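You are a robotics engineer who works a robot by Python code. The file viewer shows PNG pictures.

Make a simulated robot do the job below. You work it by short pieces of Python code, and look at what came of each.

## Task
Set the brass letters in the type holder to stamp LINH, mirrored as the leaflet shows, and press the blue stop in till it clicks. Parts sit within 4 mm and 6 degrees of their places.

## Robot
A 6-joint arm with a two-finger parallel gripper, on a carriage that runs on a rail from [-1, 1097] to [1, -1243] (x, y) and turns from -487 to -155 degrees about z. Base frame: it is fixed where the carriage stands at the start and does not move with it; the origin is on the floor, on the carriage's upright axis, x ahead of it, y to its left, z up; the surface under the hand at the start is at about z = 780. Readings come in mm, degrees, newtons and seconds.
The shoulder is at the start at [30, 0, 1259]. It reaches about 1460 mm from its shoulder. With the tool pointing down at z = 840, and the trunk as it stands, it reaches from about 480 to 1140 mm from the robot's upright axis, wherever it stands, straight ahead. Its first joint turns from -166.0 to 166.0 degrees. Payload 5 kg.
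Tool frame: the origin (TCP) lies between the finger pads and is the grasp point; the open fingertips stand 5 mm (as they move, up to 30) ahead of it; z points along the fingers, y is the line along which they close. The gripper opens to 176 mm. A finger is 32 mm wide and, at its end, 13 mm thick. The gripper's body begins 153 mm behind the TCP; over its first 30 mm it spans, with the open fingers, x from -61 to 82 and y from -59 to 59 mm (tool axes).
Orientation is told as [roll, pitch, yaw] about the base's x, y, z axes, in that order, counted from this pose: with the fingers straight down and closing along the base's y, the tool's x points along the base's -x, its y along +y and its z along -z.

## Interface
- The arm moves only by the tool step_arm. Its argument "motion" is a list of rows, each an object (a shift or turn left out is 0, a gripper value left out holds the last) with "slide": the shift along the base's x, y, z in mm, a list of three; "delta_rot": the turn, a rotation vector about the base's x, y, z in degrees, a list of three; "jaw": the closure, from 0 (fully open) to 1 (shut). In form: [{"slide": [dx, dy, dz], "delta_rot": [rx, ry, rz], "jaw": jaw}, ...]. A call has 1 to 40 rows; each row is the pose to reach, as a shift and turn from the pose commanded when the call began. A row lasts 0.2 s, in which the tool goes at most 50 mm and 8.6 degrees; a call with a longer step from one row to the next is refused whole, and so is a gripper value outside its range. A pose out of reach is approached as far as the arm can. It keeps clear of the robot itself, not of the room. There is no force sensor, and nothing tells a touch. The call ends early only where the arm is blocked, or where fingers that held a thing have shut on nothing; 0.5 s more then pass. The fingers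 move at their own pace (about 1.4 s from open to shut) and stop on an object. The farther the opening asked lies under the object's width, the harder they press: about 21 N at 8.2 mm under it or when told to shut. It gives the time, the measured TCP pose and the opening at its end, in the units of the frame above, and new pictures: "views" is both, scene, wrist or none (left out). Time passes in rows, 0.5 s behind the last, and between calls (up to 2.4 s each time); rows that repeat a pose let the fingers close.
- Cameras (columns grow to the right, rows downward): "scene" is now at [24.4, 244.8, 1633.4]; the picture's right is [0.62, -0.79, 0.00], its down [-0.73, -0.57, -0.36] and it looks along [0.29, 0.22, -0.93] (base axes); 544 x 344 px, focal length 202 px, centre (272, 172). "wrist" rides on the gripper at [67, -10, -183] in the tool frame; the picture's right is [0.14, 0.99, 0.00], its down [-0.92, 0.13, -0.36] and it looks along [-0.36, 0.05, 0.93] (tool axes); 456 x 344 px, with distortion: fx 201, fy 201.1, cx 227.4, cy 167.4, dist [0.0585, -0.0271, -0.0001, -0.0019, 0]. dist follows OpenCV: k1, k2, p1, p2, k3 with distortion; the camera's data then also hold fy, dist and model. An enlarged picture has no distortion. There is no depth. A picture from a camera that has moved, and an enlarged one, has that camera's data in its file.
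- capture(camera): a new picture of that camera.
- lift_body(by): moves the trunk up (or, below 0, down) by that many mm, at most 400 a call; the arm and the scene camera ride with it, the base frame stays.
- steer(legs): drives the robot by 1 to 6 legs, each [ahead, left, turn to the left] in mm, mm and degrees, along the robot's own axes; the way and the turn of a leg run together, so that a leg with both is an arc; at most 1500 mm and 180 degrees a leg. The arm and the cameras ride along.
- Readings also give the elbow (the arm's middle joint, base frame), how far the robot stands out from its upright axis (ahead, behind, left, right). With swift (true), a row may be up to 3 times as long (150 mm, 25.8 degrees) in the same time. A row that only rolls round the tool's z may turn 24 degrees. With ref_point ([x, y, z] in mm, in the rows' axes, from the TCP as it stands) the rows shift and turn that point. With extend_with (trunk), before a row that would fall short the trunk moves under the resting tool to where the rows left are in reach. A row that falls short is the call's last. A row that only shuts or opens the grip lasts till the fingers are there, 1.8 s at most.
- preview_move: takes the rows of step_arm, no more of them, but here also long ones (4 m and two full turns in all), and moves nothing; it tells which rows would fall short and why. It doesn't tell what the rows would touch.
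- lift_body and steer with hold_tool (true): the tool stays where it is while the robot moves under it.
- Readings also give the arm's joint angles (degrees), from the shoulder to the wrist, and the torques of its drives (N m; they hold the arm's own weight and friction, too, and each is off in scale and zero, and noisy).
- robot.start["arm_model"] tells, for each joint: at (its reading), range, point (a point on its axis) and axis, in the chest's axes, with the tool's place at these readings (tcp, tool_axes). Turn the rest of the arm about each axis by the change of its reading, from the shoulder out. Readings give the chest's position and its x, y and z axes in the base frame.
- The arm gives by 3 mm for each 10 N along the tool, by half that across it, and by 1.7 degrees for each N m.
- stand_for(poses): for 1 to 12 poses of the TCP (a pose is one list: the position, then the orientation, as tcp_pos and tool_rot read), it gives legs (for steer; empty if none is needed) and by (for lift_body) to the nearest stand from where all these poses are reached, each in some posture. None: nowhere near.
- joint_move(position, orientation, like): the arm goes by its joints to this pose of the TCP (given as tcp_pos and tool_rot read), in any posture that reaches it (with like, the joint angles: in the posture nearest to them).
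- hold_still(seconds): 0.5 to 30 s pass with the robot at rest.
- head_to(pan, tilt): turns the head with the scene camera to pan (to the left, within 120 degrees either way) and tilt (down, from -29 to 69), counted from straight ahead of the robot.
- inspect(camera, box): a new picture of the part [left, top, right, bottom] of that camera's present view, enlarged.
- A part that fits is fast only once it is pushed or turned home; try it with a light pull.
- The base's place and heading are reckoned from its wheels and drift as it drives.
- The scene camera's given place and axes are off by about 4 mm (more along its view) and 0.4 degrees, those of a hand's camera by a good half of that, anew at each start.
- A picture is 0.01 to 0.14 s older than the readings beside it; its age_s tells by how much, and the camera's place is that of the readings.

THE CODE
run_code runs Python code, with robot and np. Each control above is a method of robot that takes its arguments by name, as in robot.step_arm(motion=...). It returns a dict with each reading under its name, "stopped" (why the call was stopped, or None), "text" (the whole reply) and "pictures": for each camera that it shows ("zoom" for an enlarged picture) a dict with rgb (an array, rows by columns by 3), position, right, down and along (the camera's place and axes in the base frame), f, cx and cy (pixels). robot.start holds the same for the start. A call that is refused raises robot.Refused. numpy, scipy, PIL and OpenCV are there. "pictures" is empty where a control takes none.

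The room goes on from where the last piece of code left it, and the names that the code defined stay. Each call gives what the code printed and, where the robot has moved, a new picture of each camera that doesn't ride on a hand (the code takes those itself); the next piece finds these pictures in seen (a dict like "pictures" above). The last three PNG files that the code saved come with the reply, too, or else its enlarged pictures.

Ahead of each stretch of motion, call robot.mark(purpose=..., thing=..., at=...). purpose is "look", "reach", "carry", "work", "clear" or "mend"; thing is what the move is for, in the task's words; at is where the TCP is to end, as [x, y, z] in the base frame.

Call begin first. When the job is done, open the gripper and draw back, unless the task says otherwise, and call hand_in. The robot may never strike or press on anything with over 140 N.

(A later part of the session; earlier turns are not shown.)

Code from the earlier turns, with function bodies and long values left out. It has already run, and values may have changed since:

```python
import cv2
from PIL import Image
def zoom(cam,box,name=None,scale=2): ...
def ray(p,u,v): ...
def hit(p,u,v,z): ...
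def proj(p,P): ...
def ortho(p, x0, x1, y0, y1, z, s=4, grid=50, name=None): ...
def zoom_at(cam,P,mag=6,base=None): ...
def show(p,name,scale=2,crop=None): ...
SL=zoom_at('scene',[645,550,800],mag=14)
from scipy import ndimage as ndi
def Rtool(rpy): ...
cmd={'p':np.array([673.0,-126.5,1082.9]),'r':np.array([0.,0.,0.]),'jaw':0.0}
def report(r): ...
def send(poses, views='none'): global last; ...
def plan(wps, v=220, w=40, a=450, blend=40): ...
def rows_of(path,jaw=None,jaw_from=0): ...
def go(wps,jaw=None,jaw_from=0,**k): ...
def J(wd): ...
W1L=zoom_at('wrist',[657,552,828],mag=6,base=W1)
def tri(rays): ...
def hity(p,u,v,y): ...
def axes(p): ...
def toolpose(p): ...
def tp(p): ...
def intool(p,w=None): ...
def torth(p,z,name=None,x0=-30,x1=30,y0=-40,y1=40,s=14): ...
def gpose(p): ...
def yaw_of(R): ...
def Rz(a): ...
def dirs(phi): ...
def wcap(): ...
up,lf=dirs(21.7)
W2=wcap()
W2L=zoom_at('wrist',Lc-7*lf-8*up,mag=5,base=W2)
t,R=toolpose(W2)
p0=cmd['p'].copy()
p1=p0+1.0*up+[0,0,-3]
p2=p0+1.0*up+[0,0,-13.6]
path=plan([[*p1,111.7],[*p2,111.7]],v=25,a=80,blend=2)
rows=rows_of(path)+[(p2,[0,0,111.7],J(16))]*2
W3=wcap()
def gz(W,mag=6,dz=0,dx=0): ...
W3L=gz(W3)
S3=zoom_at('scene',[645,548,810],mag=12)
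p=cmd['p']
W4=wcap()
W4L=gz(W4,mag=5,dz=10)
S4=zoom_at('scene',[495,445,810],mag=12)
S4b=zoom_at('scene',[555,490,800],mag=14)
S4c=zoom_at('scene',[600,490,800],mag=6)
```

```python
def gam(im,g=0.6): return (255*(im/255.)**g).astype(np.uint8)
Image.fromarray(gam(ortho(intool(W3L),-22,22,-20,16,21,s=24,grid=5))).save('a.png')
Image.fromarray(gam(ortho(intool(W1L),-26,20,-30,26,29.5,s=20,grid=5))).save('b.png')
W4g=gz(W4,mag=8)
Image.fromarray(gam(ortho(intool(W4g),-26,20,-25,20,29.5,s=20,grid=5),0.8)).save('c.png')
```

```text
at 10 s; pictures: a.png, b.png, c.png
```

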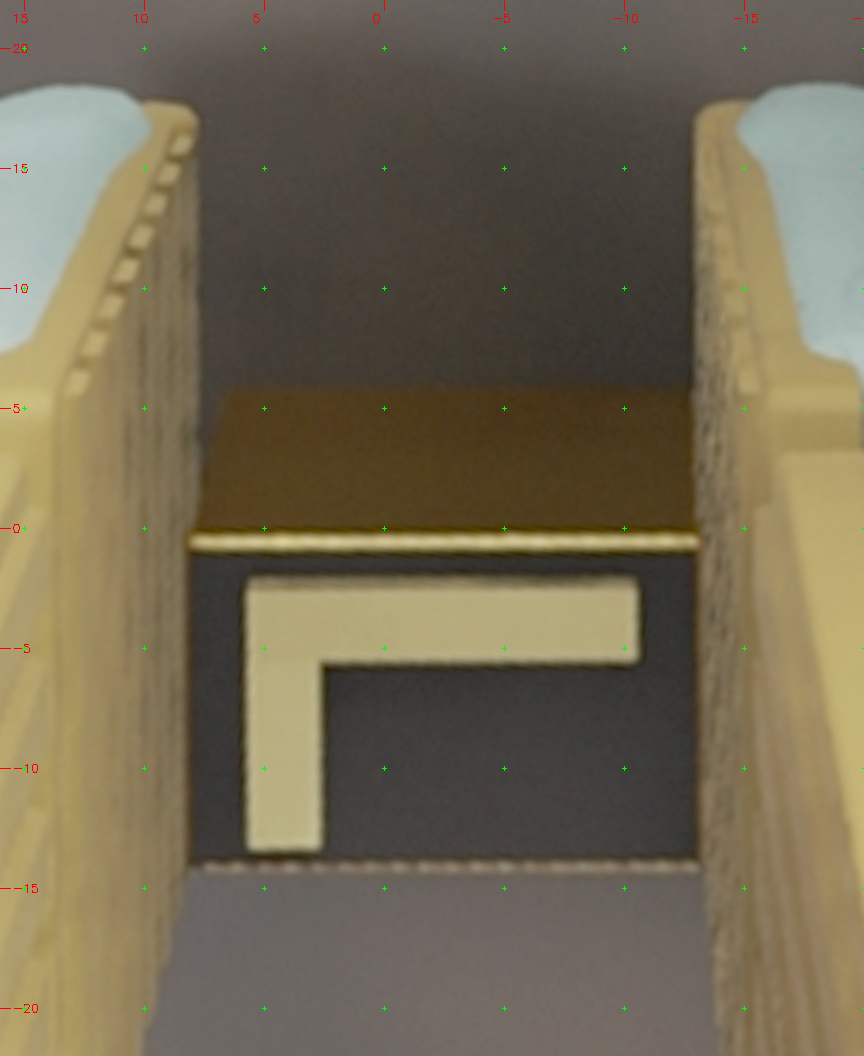

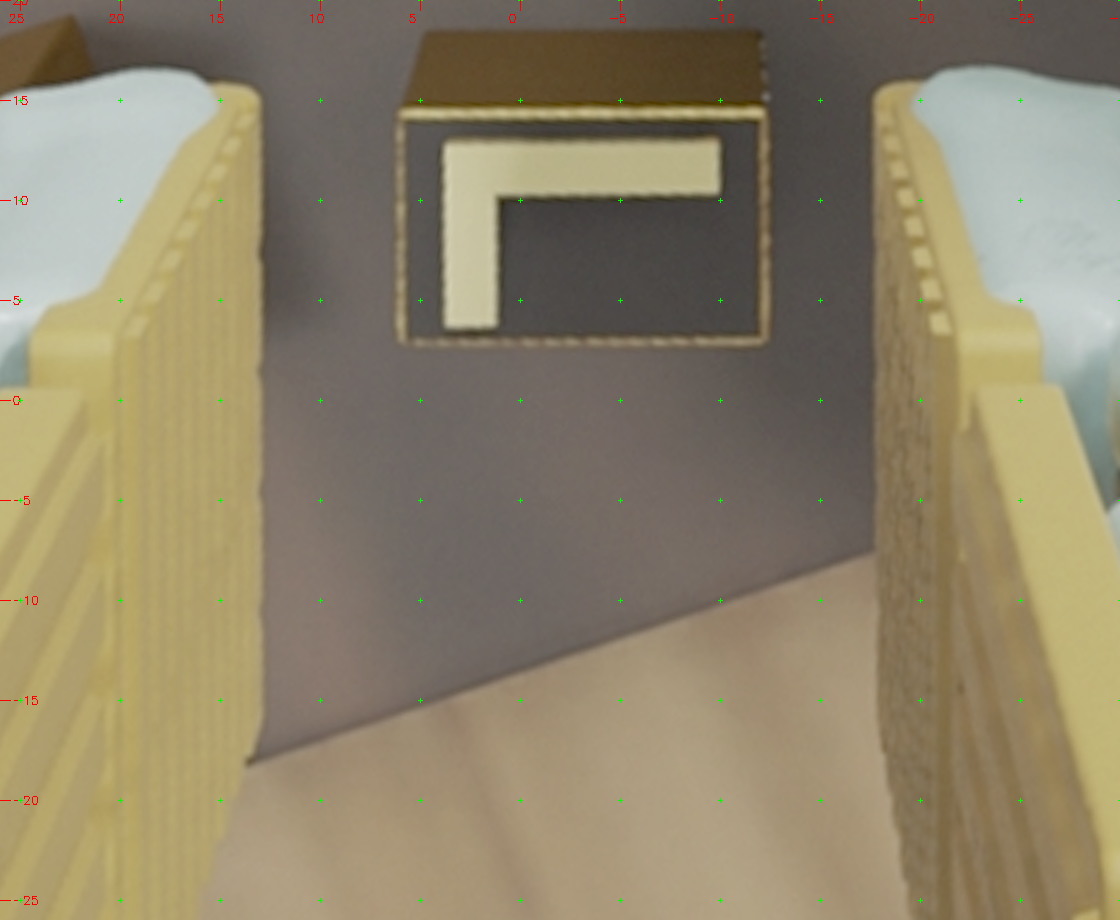

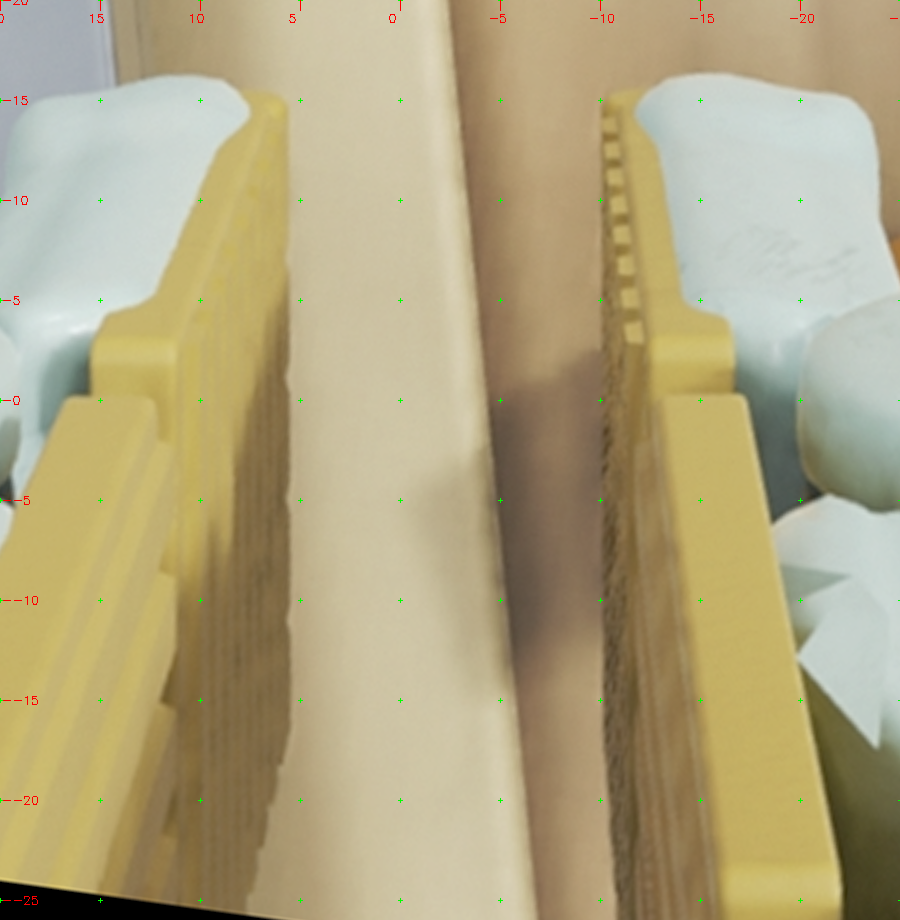

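```python
cmd['p']=np.array([541.0,461.7,875.1]);cmd['r']=np.array([-0.3,-0.2,95.5])
_send=send
def send(poses):
    res=_send(poses)
    if res['stopped']:
        cmd['p']=np.array(res['tcp_pos'],float);cmd['r']=np.array(res['tool_rot'],float)
    return res
def rows_of(path,jaw=None,jaw_from=0):
    return [(q[:3],[0,0,q[3]],jaw if i>=jaw_from else None) for i,q in enumerate(path)]
robot.mark(purpose='mend',thing='brass letter L',at=[561.5,483.5,820.5])
go([[561,483.5,852,76]],jaw=J(30),v=80,w=35,a=200)
W5=wcap()
W5L=gz(W5,mag=5,dz=20); show(W5L,'a.png',2.5)
ortho(W5L,525,605,450,520,802,s=12,grid=10,name='b.png')
S5=zoom_at('scene',[560,485,805],mag=12); show(S5,'c.png')
```

```text
t 11.7 tcp [561.2, 481.6, 852.9] rot [0.0, 0.1, 75.8] w 29.6 stopped None
  cmd [561.  483.5 852. ] [ 0.  0. 76.] err [ 0.2 -1.9  0.9]
  q [-42.3, 52.1, 0.0, 111.3, -0.3, 16.7, -33.3] tau [-1.96, -46.9, -3.33, -9.92, -0.11, 0.89, -0.09] chest [0.8, -1.5, 1260.2]
  G [562.58 481.53 821.86] rpy [0.05, 0.04, 75.66] G-cmd [  1.58  -1.97 -30.14]
at 12 s; pictures: scene, a.png, b.png, c.png
```

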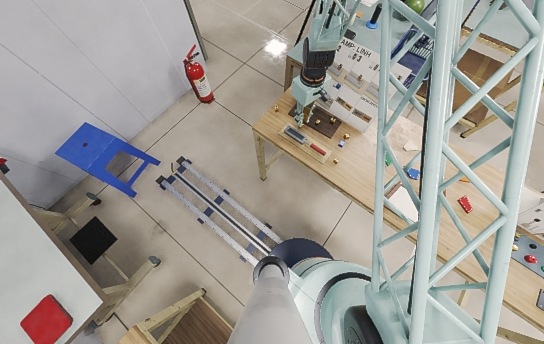

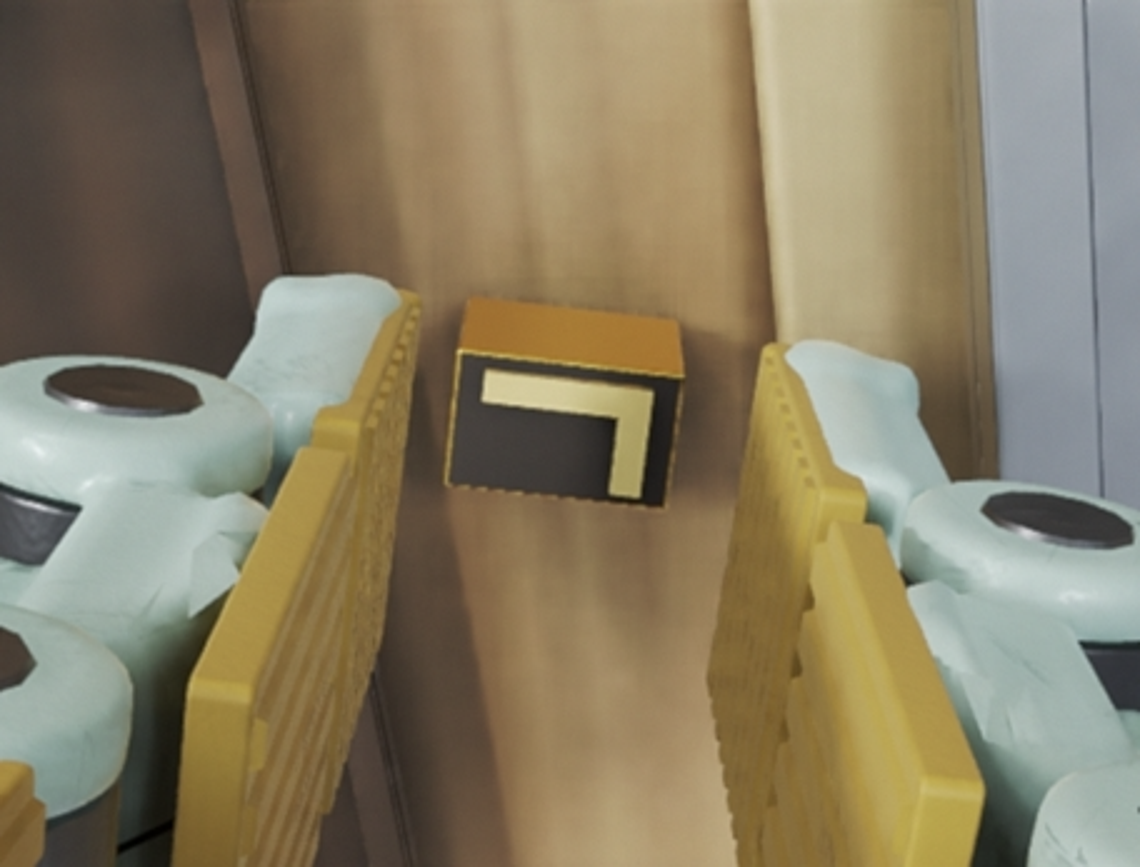

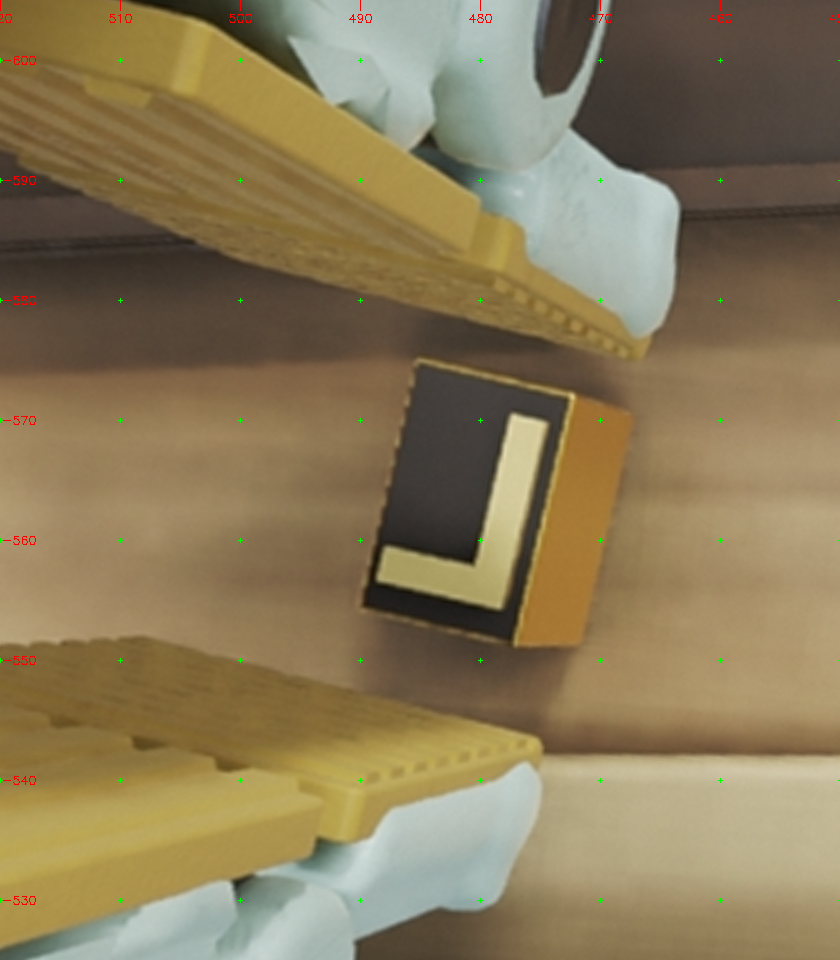

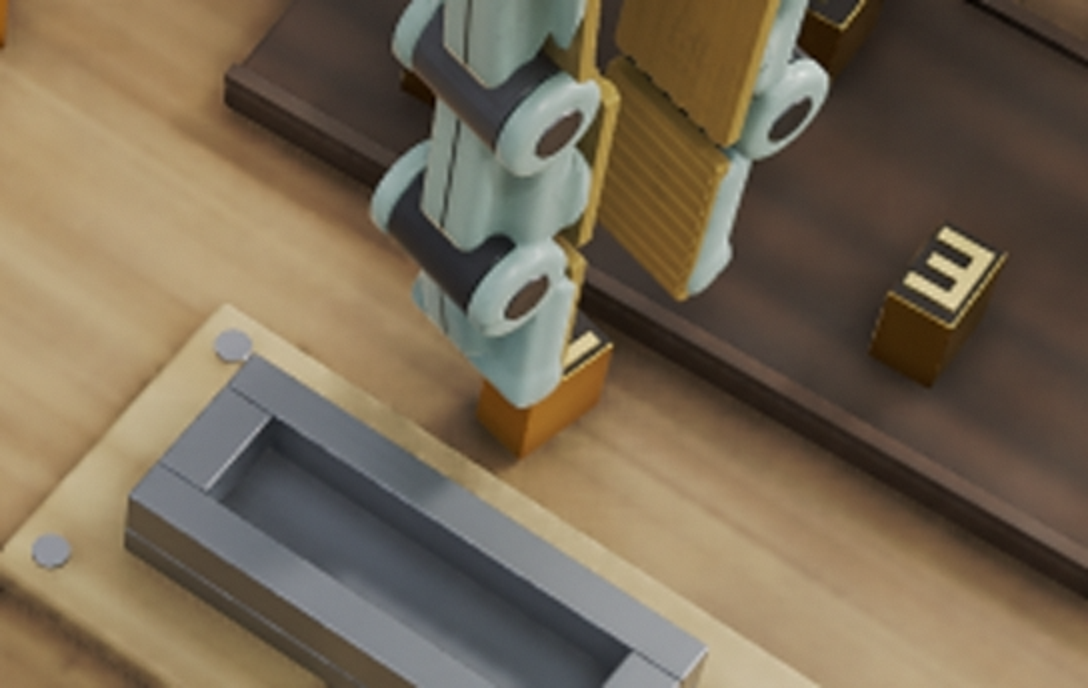

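```python
def gray(p):
    if '_g' not in p: p['_g']=cv2.GaussianBlur(p['rgb'].astype(np.float32),(0,0),0.7)
    return p['_g']
def patch(p,c,phi,z,hx,hy,s=8):
    up,lf=dirs(phi)
    a=np.linspace(hx,-hx,int(2*hx*s)+1);b=np.linspace(hy,-hy,int(2*hy*s)+1)
    P=np.array([c[0],c[1],z])+a[:,None,None]*up+b[None,:,None]*lf
    uv=(proj(p,P)-0.5).astype(np.float32)
    return cv2.remap(p['rgb'],uv[...,0],uv[...,1],cv2.INTER_CUBIC)
def glyph_box(p,c,phi,z,w,it=3,dbg=None):
    # extents of the bright glyph in plane z -> centre, angle, height, width
    c=np.array(c[:2],float);s=16
    for k in range(it):
        hx,hy=9.7,w/2-0.55+(0.3 if k==0 else 0)
        im=patch(p,c,phi,z,hx,hy,s).astype(np.float32)[...,:2].mean(2)
        lo,hi=np.percentile(im,15),np.percentile(im,88)
        m=(im>(lo+hi)/2).astype(np.uint8)
        m=cv2.morphologyEx(m,cv2.MORPH_OPEN,np.ones((15,15),np.uint8))
        n,lab,st,_=cv2.connectedComponentsWithStats(m); j=1+np.argmax(st[1:,4]); m=(lab==j)
        H,Wd=m.shape; sx=(H-1)/(2*hx); sy=(Wd-1)/(2*hy)
        cols=np.where(m.any(0))[0]; rws=np.where(m.any(1))[0]
        top=np.array([np.argmax(m[:,q])-.5 for q in cols]);bot=np.array([H-.5-np.argmax(m[::-1,q]) for q in cols])
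        le=np.array([np.argmax(m[q])-.5 for q in rws]);ri=np.array([Wd-.5-np.argmax(m[q,::-1]) for q in rws])
        f=lambda v,sg: v[sg*v>np.max(sg*v)-4].mean()
        t_,b_,l_,r_=hx-f(top,-1)/sx,hx-f(bot,1)/sx,hy-f(le,-1)/sy,hy-f(ri,1)/sy
        up,lf=dirs(phi); c=c+(up*(t_+b_)/2+lf*(l_+r_)/2)[:2]
    if dbg is not None: dbg.append(patch(p,c,phi,z,14,12,12))
    return c,t_-b_,l_-r_
dbg=[]
for nm,p,c,z in [('W1',W1L,(-2.4,-2.0),69.5),('W2',W2L,(-6.7,-3.1),33.1),('W3',W3L,(-7.6,-2.5),20.3)]:
    T=intool(p); print(nm,z,glyph_box(T,c,90,z,13.5,dbg=dbg))
print('W5',glyph_box(W5L,(563.2,481.3),-12.7,802.7,13.5,dbg=dbg),toolpose(W5L)[0])
print('S',glyph_box(SL,(656.5,552.7),21.7,808.5,13.5,dbg=dbg))
show(np.hstack(dbg),'a.png',0.8)
W5Ho=zoom_at('wrist',[501,445,805],mag=5,base=W5)
W5E=zoom_at('wrist',[612,435,800],mag=5,base=W5)
show(np.hstack([W5E['rgb'],W5Ho['rgb']]),'b.png',1.5)
i1=ortho(W5Ho,470,550,405,475,805.1,s=8,grid=10);i2=ortho(S5,470,550,405,475,805.1,s=8,grid=10)
i3=ortho(W5E,575,640,405,475,807.8,s=8,grid=10);i4=ortho(S5,575,640,405,475,807.8,s=8,grid=10)
show(np.vstack([np.hstack([i3,i4]),np.hstack([i1,i2])]),'c.png',1)
```

```text
W1 69.5 (array([-2.91797982, -1.65108663]), np.float64(16.30509335088874), np.float64(11.002913465413465))
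W2 33.1 (array([-6.81222245, -2.9145259 ]), np.float64(16.196428349360517), np.float64(11.060607206959348))
W3 20.3 (array([-7.66765286, -2.32424182]), np.float64(16.17342495062541), np.float64(10.963499827673054))
W5 (array([563.14722886, 481.42846585]), np.float64(16.04406661576637), np.float64(10.948222258820085)) [560.18176807 481.54448459 851.16085797]
S (array([657.6804516 , 553.38421135]), np.float64(16.38553442303529), np.float64(10.924482934099087))
at 12 s; pictures: a.png, b.png, c.png
```

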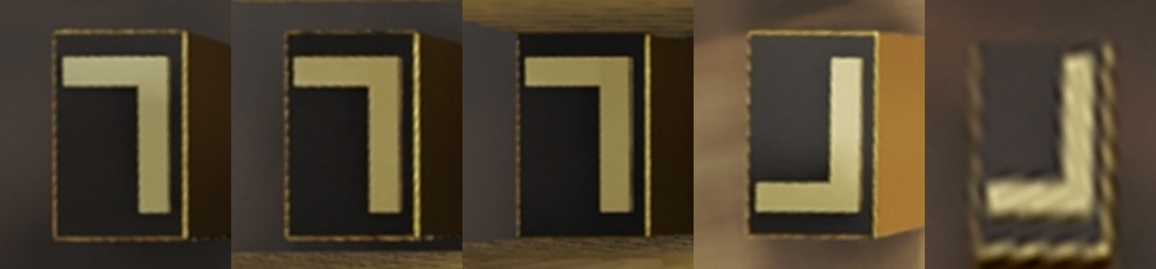

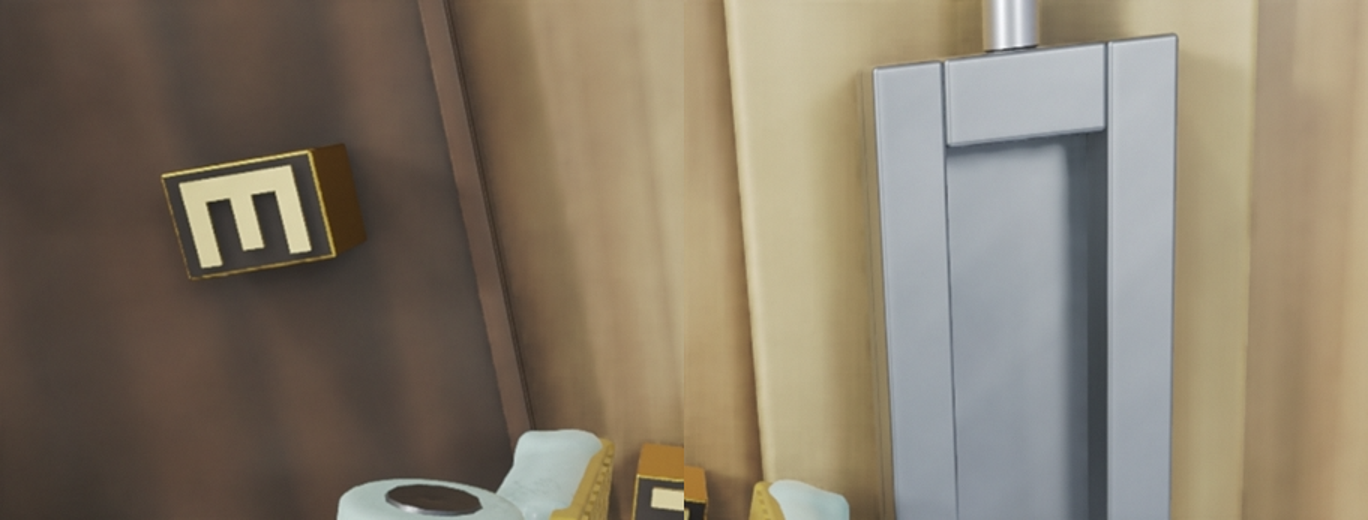

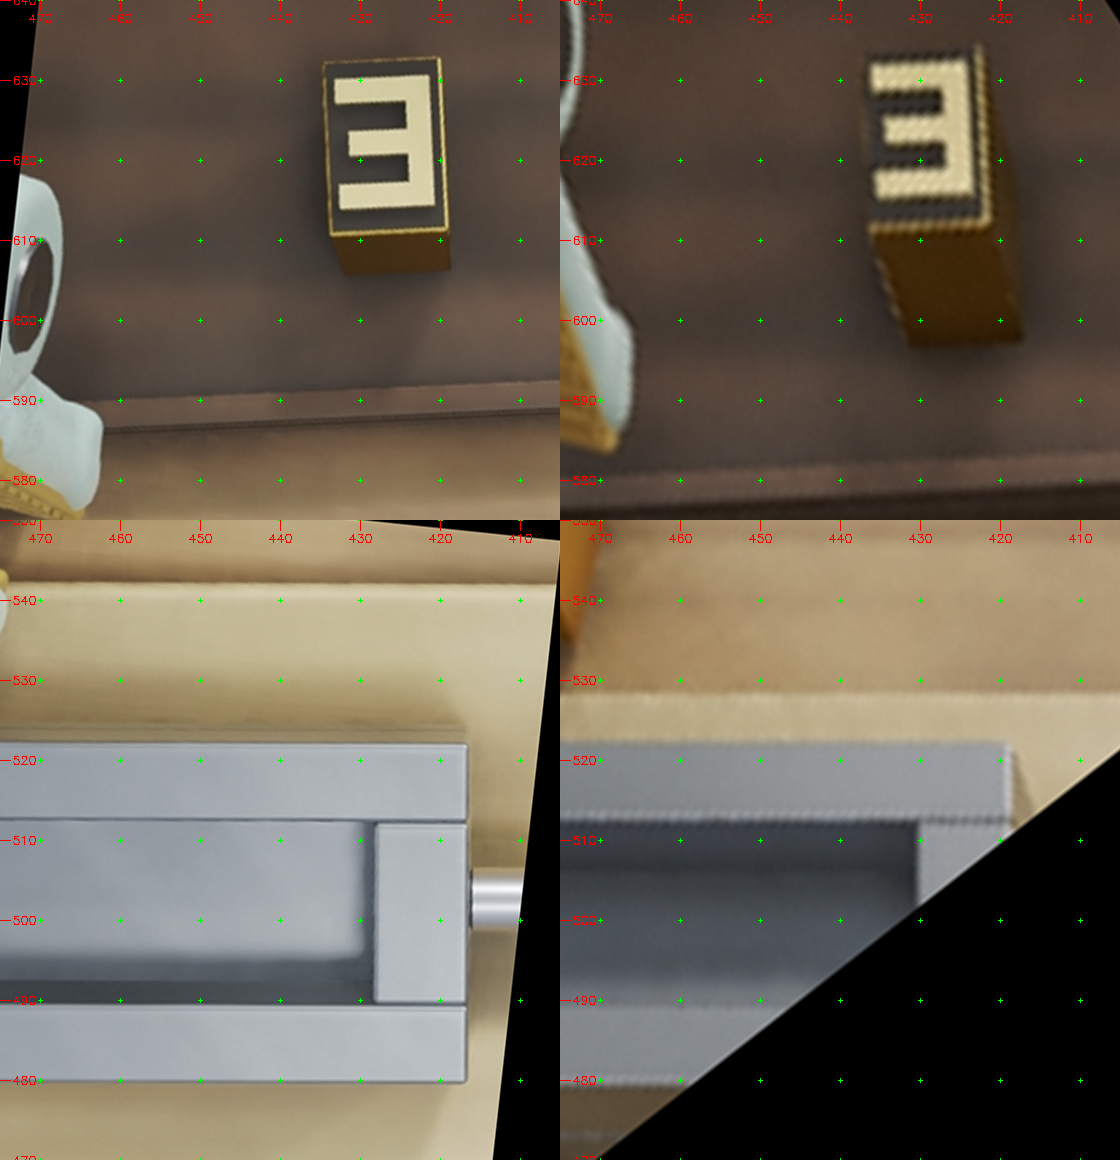

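```python
p0=cmd['p'].copy(); p1=p0+[0.65,0.4,-15]; p2=p0+[0.65,0.4,-30.5]
path=plan([[*p1,77.6],[*p2,77.6]],v=45,a=100,blend=6)
send(rows_of(path)+[(p2,[0,0,77.6],1.0)]*2)
W6=wcap()
W6L=gz(W6); show(W6L,'a.png',2.5)
Image.fromarray(gam(ortho(intool(W6L),-22,22,-25,20,19,s=20,grid=5),0.7)).save('b.png')
S6=zoom_at('scene',[560,485,805],mag=12); show(S6,'c.png')
print(glyph_box(intool(W6L),(-0.6,-2.4),-90,18.5,13.5))
```

```text
t 13.8 tcp [562.4, 482.8, 822.3] rot [-0.1, 0.1, 77.5] w 22.0 stopped None
  cmd [561.65 483.9  821.5 ] [ 0.   0.  77.6] err [ 0.75 -1.1   0.8 ]
  q [-42.2, 54.6, 0.0, 110.7, -0.2, 14.8, -35.0] tau [-0.8, -48.22, -2.84, -8.68, -0.28, 0.71, -0.04] chest [0.8, -1.5, 1260.2]
  G [563.27 483.1  792.63] rpy [0.02, -0.03, 77.44] G-cmd [  1.62  -0.8  -28.87]
(array([ 0.04299848, -2.40315188]), np.float64(16.05488468668891), np.float64(11.020961774153264))
at 14 s; pictures: scene, a.png, b.png, c.png
```

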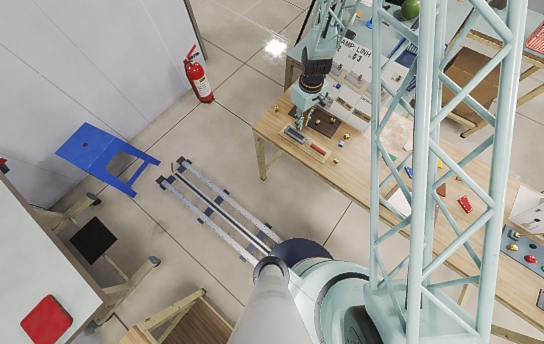

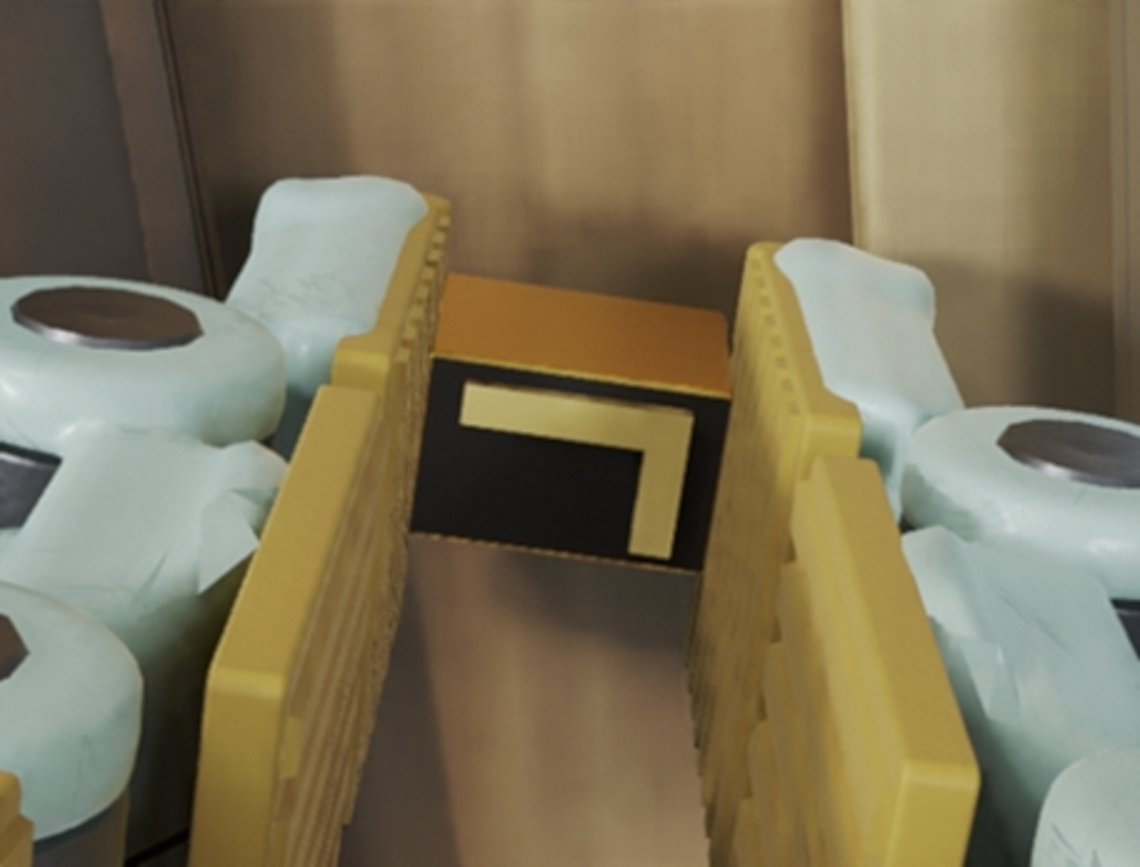

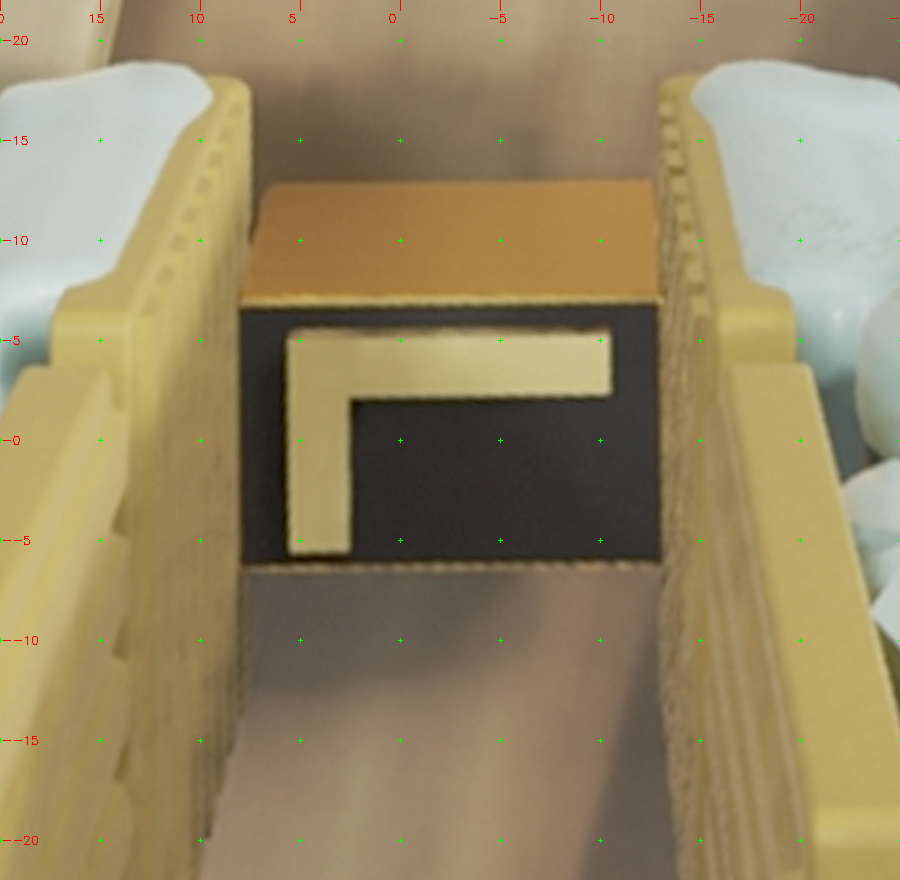

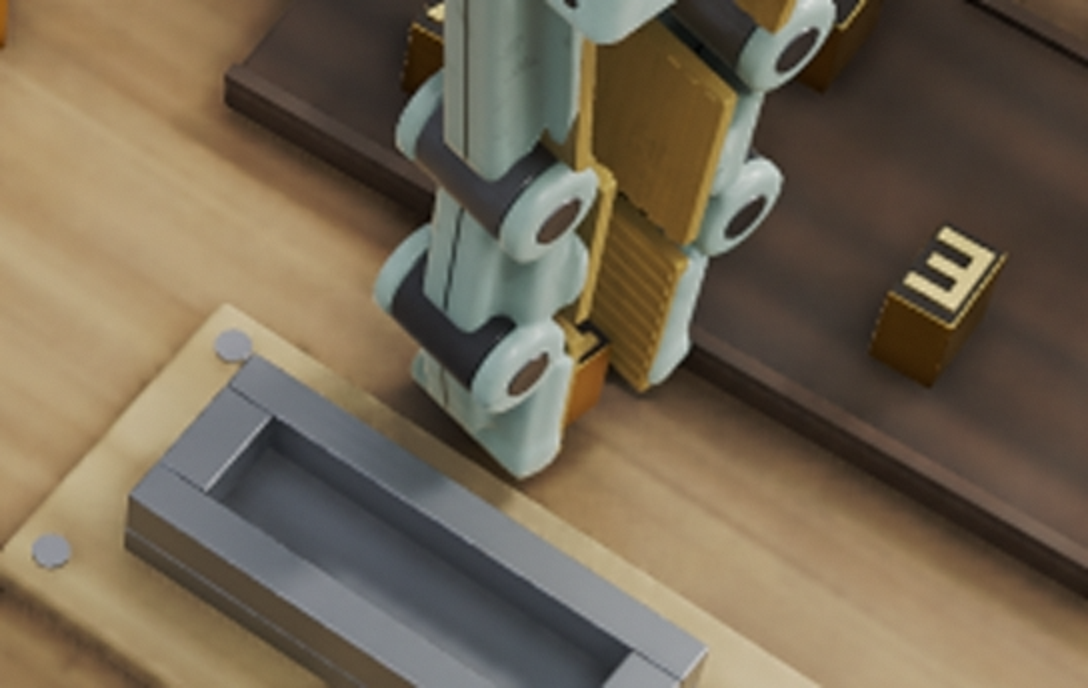

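```python
def plane_img(p,o,ex,ey,x0,x1,y0,y1,s=14,grid=5):
    a=np.arange(x0,x1,1/s);b=np.arange(y0,y1,1/s)
    P=np.asarray(o,float)+a[None,:,None]*np.asarray(ex,float)+b[:,None,None]*np.asarray(ey,float)
    uv=(proj(p,P)-0.5).astype(np.float32); im=cv2.remap(p['rgb'],uv[...,0],uv[...,1],cv2.INTER_CUBIC)
    for x in np.arange(np.ceil(x0/grid)*grid,x1,grid):
        cv2.putText(im,'%d'%x,(int((x-x0)*s)-8,12),0,0.4,(255,0,0),1)
        for y in np.arange(np.ceil(y0/grid)*grid,y1,grid):
            cv2.drawMarker(im,(int(round((x-x0)*s)),int(round((y-y0)*s))),(0,255,0),0,4)
            cv2.putText(im,'%d'%y,(2,int((y-y0)*s)+4),0,0.4,(255,0,0),1)
    return im
i1=plane_img(intool(S6,W6),[0,-13.4,0],[1,0,0],[0,0,1],-15,25,-15,45)
robot.mark(purpose='carry',thing='brass letter L',at=[499.5,437.5,835.5])
p=cmd['p'].copy()
go([[p[0],p[1],p[2]+6,77.6]],v=30,a=100)
W7=wcap();W7L=gz(W7)
print(glyph_box(intool(W7L),(-0.6,-2.4),-90,18.5,13.5))
S7=zoom_at('scene',[560,485,805],mag=12)
i2=plane_img(intool(S7,W6),[0,-13.4,-6],[1,0,0],[0,0,1],-15,25,-15,45)
show(np.hstack([i1,i2]),'a.png',1)
show(np.hstack([gam(ortho(intool(q),-15,22,-17,12,19,s=20,grid=5),0.7) for q in (W6L,W7L)]),'b.png',1)
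```

```text
t 14.7 tcp [562.3, 482.6, 828.4] rot [-0.1, 0.1, 77.5] w 22.0 stopped None
  cmd [561.65 483.9  827.5 ] [ 0.   0.  77.6] err [ 0.65 -1.3   0.9 ]
  q [-42.2, 54.1, 0.0, 110.8, -0.3, 15.1, -35.0] tau [-1.75, -48.69, -3.39, -9.16, -0.14, 0.65, 0.12] chest [0.7, -1.6, 1260.2]
  G [564.03 481.5  796.87] rpy [0.03, 0.03, 77.39] G-cmd [  2.38  -2.4  -30.63]
(array([ 0.0310649 , -2.40465929]), np.float64(16.05280436396076), np.float64(11.015302919472369))
at 15 s; pictures: scene, a.png, b.png
```

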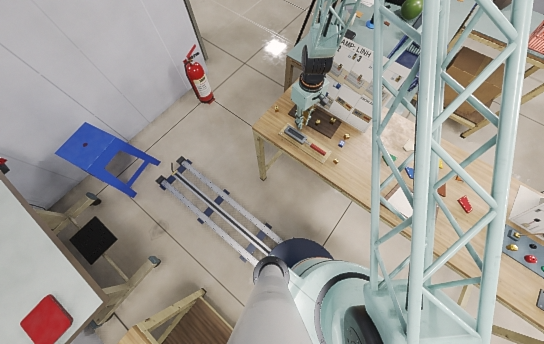

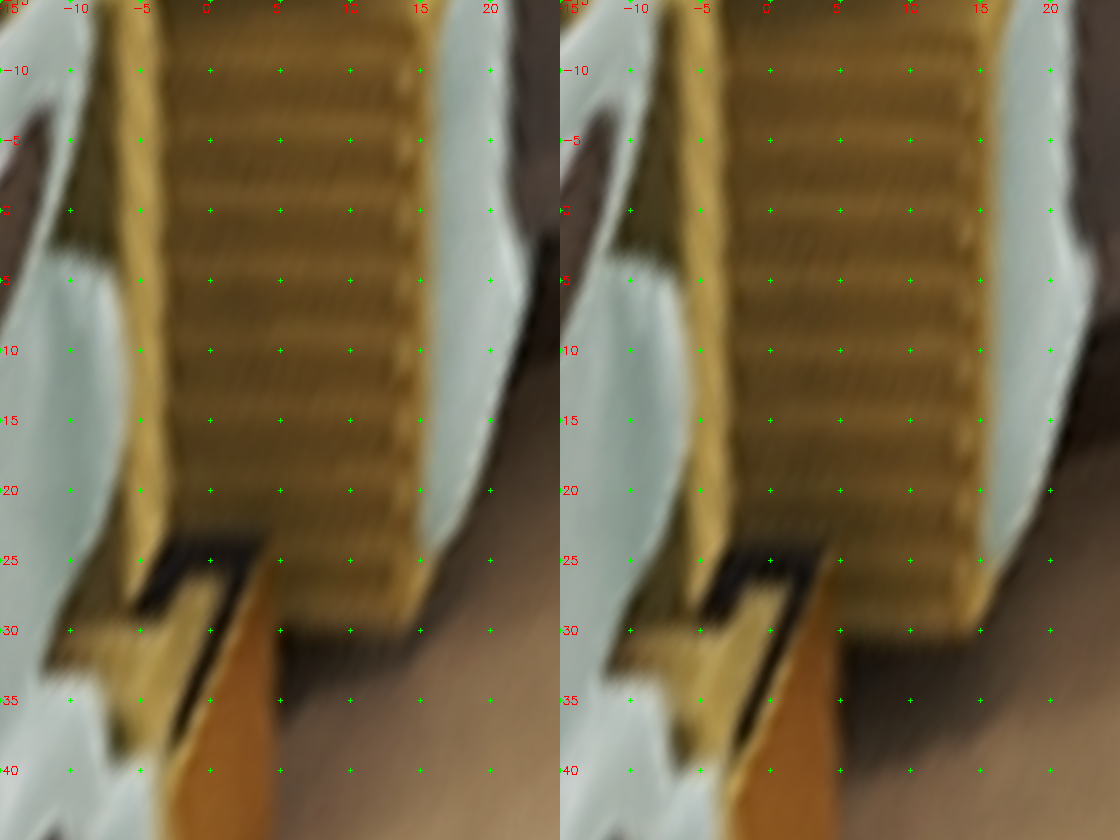

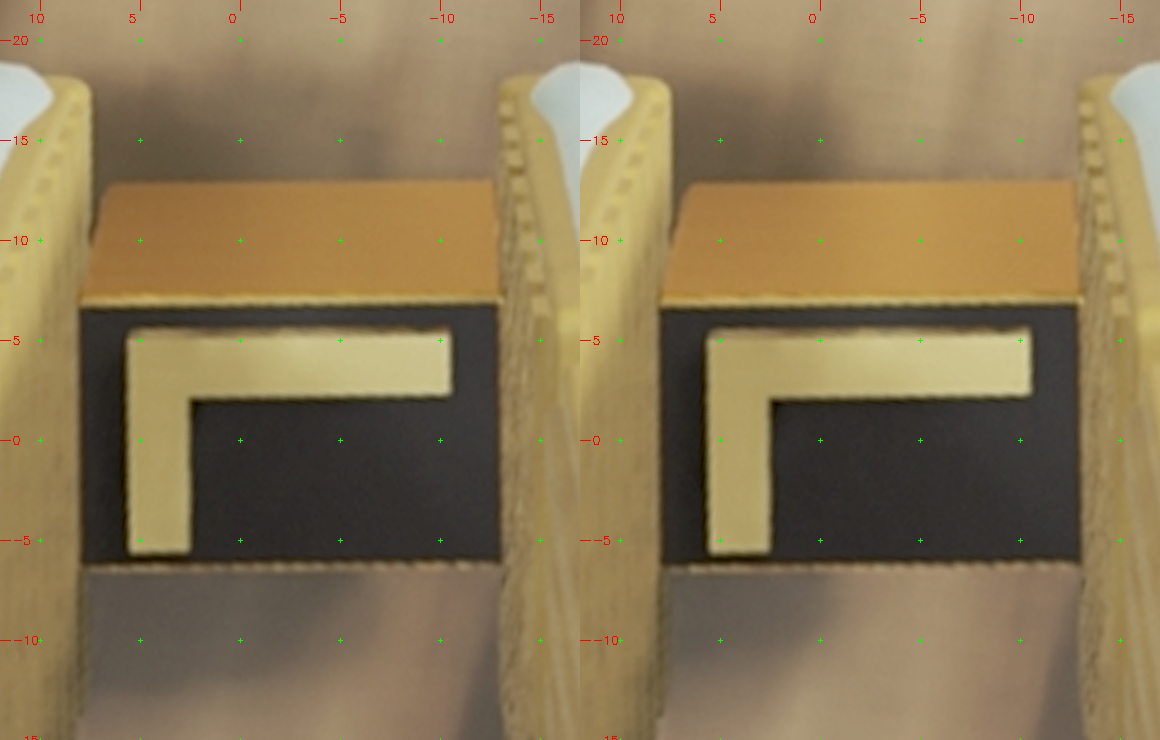

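```python
p=cmd['p'].copy()
go([[p[0],p[1],857,78.5],[499.0,438.6,857,90],[499.0,438.6,851,90]],v=60,a=100,blend=16)
W8=wcap();W8L=gz(W8,mag=5,dz=10,dx=3); show(W8L,'a.png',2.5)
print(glyph_box(intool(gz(W8)),(-0.6,-2.4),-90,18.5,13.5))
S8=zoom_at('scene',[495,445,810],mag=14); show(S8,'c.png')
Image.fromarray(gam(ortho(intool(W8L),-35,30,-32,28,47,s=16,grid=5),0.8)).save('b.png')
```

```text
t 17.6 tcp [498.8, 437.6, 853.2] rot [0.0, 0.2, 89.8] w 22.0 stopped None
  cmd [499.  438.6 851. ] [ 0.  0. 90.] err [-0.2 -1.   2.2]
  q [-43.0, 49.9, 0.0, 121.4, -0.4, 8.8, -46.4] tau [-1.58, -45.04, -3.53, -7.77, -0.12, 1.13, -0.09] chest [0.8, -1.5, 1260.2]
  G [501.2  436.72 822.63] rpy [-0.03, 0.06, 89.7] G-cmd [  2.2   -1.88 -28.37]
(array([-0.00343761, -2.38721546]), np.float64(16.056176675406313), np.float64(11.017882318010491))
at 18 s; pictures: scene, a.png, c.png, b.png
```

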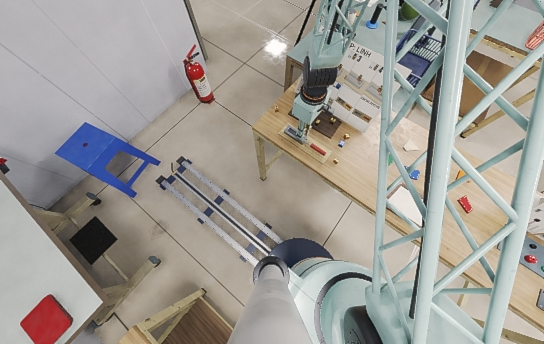

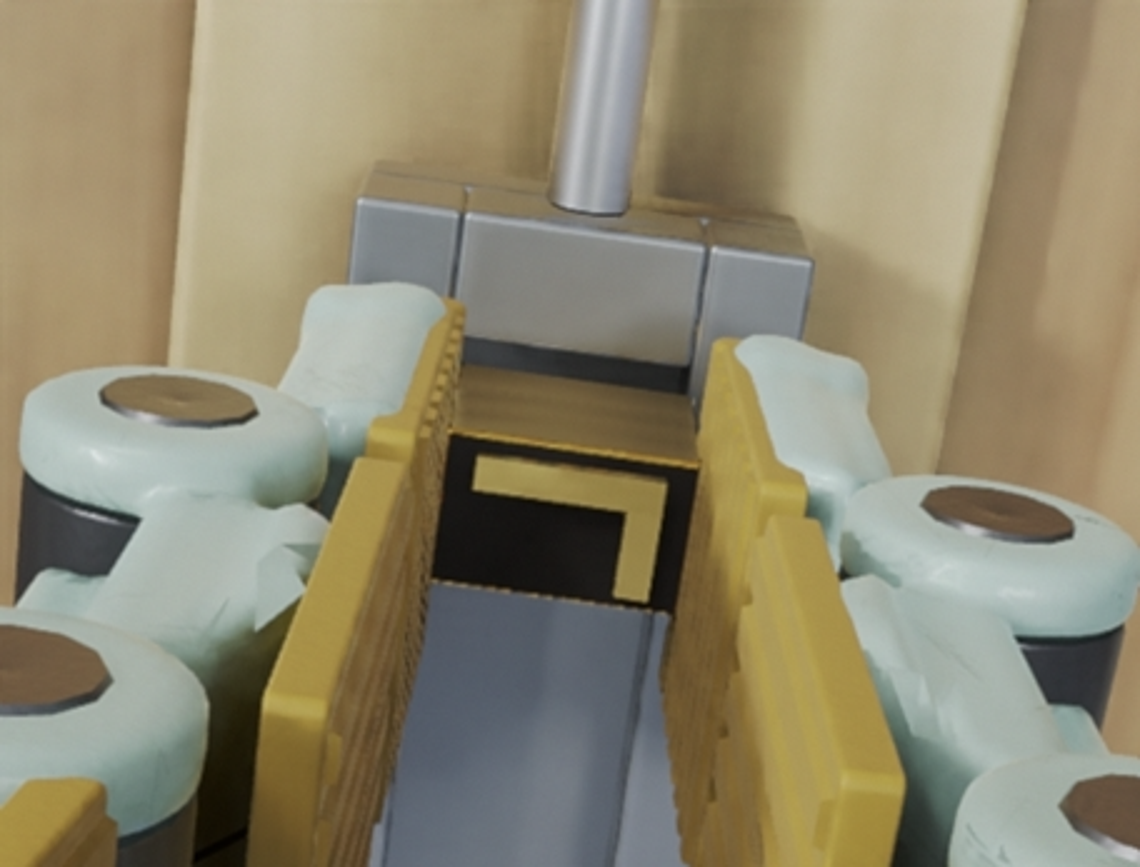

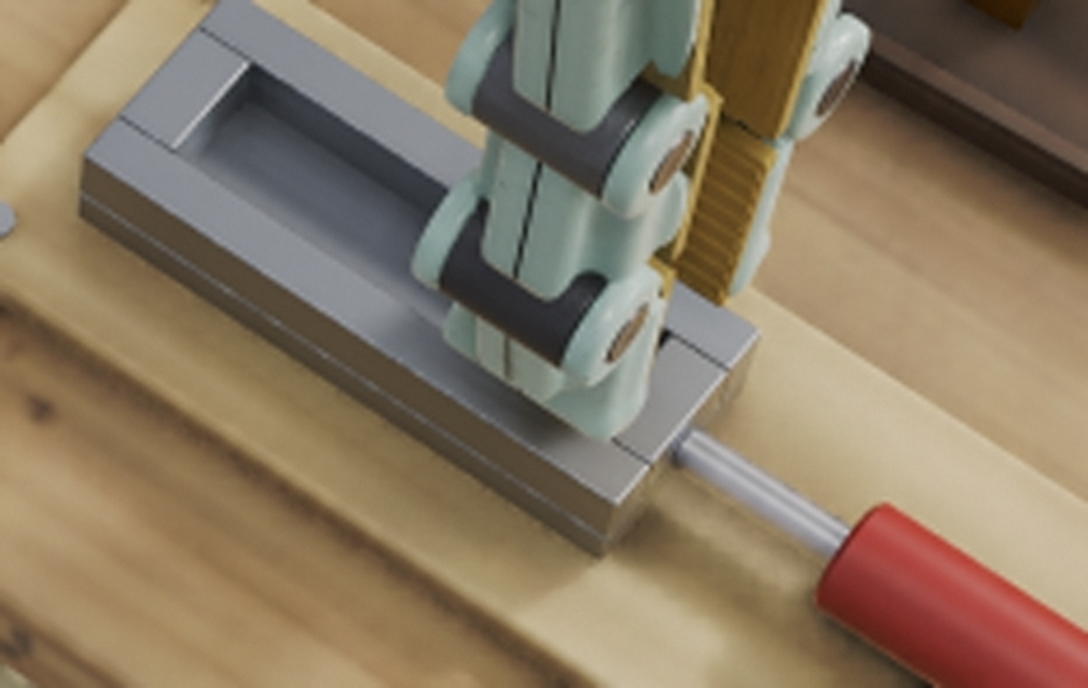

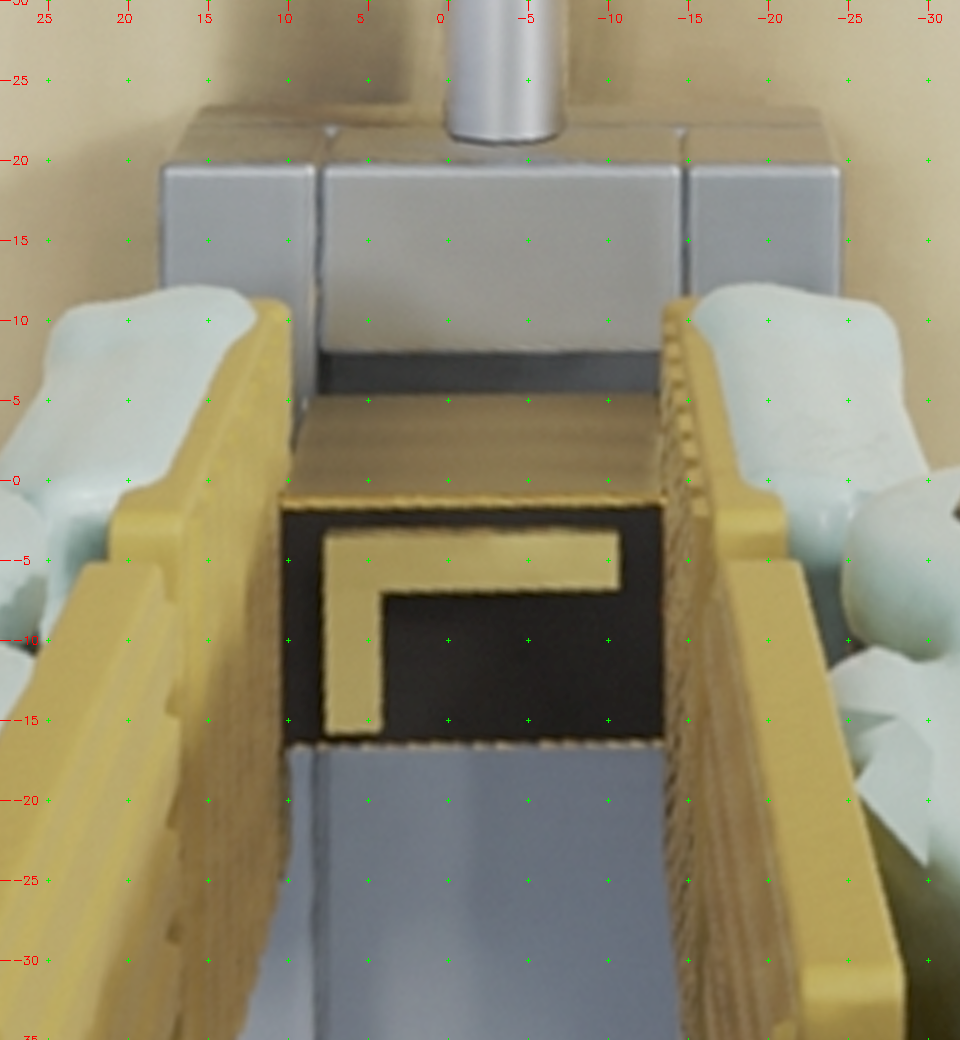

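```python
def prof(T,z,axis,c,half,rng,ch=None):
    a=np.arange(c-half,c+half,0.04); b=np.linspace(rng[0],rng[1],40)
    P=np.zeros((len(a),len(b),3));P[...,2]=z
    P[...,axis]=a[:,None];P[...,1-axis]=b[None]
    uv=(proj(T,P)-0.5).astype(np.float32)
    im=cv2.remap(T['rgb'].astype(np.float32),uv[...,0],uv[...,1],cv2.INTER_CUBIC).mean(1)
    return a,im
def edge(T,z,axis,c,half,rng):
    a,v=prof(T,z,axis,c,half,rng); g=np.linalg.norm(ndi.gaussian_filter1d(v,2,axis=0,order=1,mode='nearest'),axis=1); return round(float(a[np.argmax(g)]),2)
def dark(T,z,axis,c,half,rng,sg=1):
    a,v=prof(T,z,axis,c,half,rng); g=ndi.gaussian_filter1d(v.mean(1),4,order=2,mode='nearest'); return round(float(a[np.argmax(sg*g)]),2)
def holder_meas(T,z,xe,yc=-2.8):
    # xe: x of outer end edge
    s1=dark(T,z,1,yc+11.45,1.8,(xe-6,xe-1.5));s2=dark(T,z,1,yc-11.45,1.8,(xe-6,xe-1.5));yc=(s1+s2)/2
    o1=edge(T,z,1,yc+21.4,0.8,(xe-6,xe-1.5));o2=edge(T,z,1,yc-21.4,0.8,(xe-6,xe-1.5))
    e1=edge(T,z,0,xe,2,(yc+13,yc+20));e2=edge(T,z,0,xe,2,(yc-20,yc-13))
    ie=edge(T,z,0,(e1+e2)/2-11.7,0.7,(yc-8,yc+8))
    print('seams',s1,s2,'mid',round(yc,2),'w',round(s1-s2,2),'outer',o1,o2,round(o1-o2,2),'end',e1,e2,'inner end',ie)
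    return yc,ie
holder_meas(intool(W8L),47,19.7)
p=cmd['p'].copy()
go([[p[0]+0.95,p[1]-0.85,p[2]-2.8,90.45]],v=15,a=50)
W9=wcap();W9L=gz(W9,mag=6,dz=10,dx=3)
T=intool(W9L);holder_meas(T,44.2,18.9)
print(glyph_box(T,(-0.6,-2.4),-90,20.3,13.5), edge(T,44.2,0,6.1,0.6,(-10,5)))
Image.fromarray(gam(ortho(T,-25,25,-30,26,44.2,s=20,grid=5),0.8)).save('b.png')
```

```text
seams 8.21 -14.65 mid -3.22 w 22.86 outer 17.82 -24.3 42.12 end 19.46 19.54 inner end 7.98
t 18.5 tcp [498.8, 437.1, 848.8] rot [-0.1, 0.0, 90.2] w 22.0 stopped None
  cmd [499.95 437.75 848.2 ] [ 0.    0.   90.45] err [-1.15 -0.65  0.6 ]
  q [-43.0, 50.1, 0.0, 121.5, -0.9, 8.2, -46.3] tau [-3.35, -45.01, -4.21, -5.27, 1.47, 1.14, -1.05] chest [0.9, -1.6, 1260.2]
  G [500.94 437.29 819.15] rpy [-0.13, -0.06, 90.17] G-cmd [  0.99  -0.46 -29.05]
seams 8.65 -14.37 mid -2.86 w 23.02 outer 18.26 -24.02 42.28 end 18.42 18.9 inner end 7.1
(array([-0.58092507, -2.30128168]), np.float64(16.176425004556222), np.float64(11.075307765151514)) 6.06
at 18 s; pictures: scene, b.png
```

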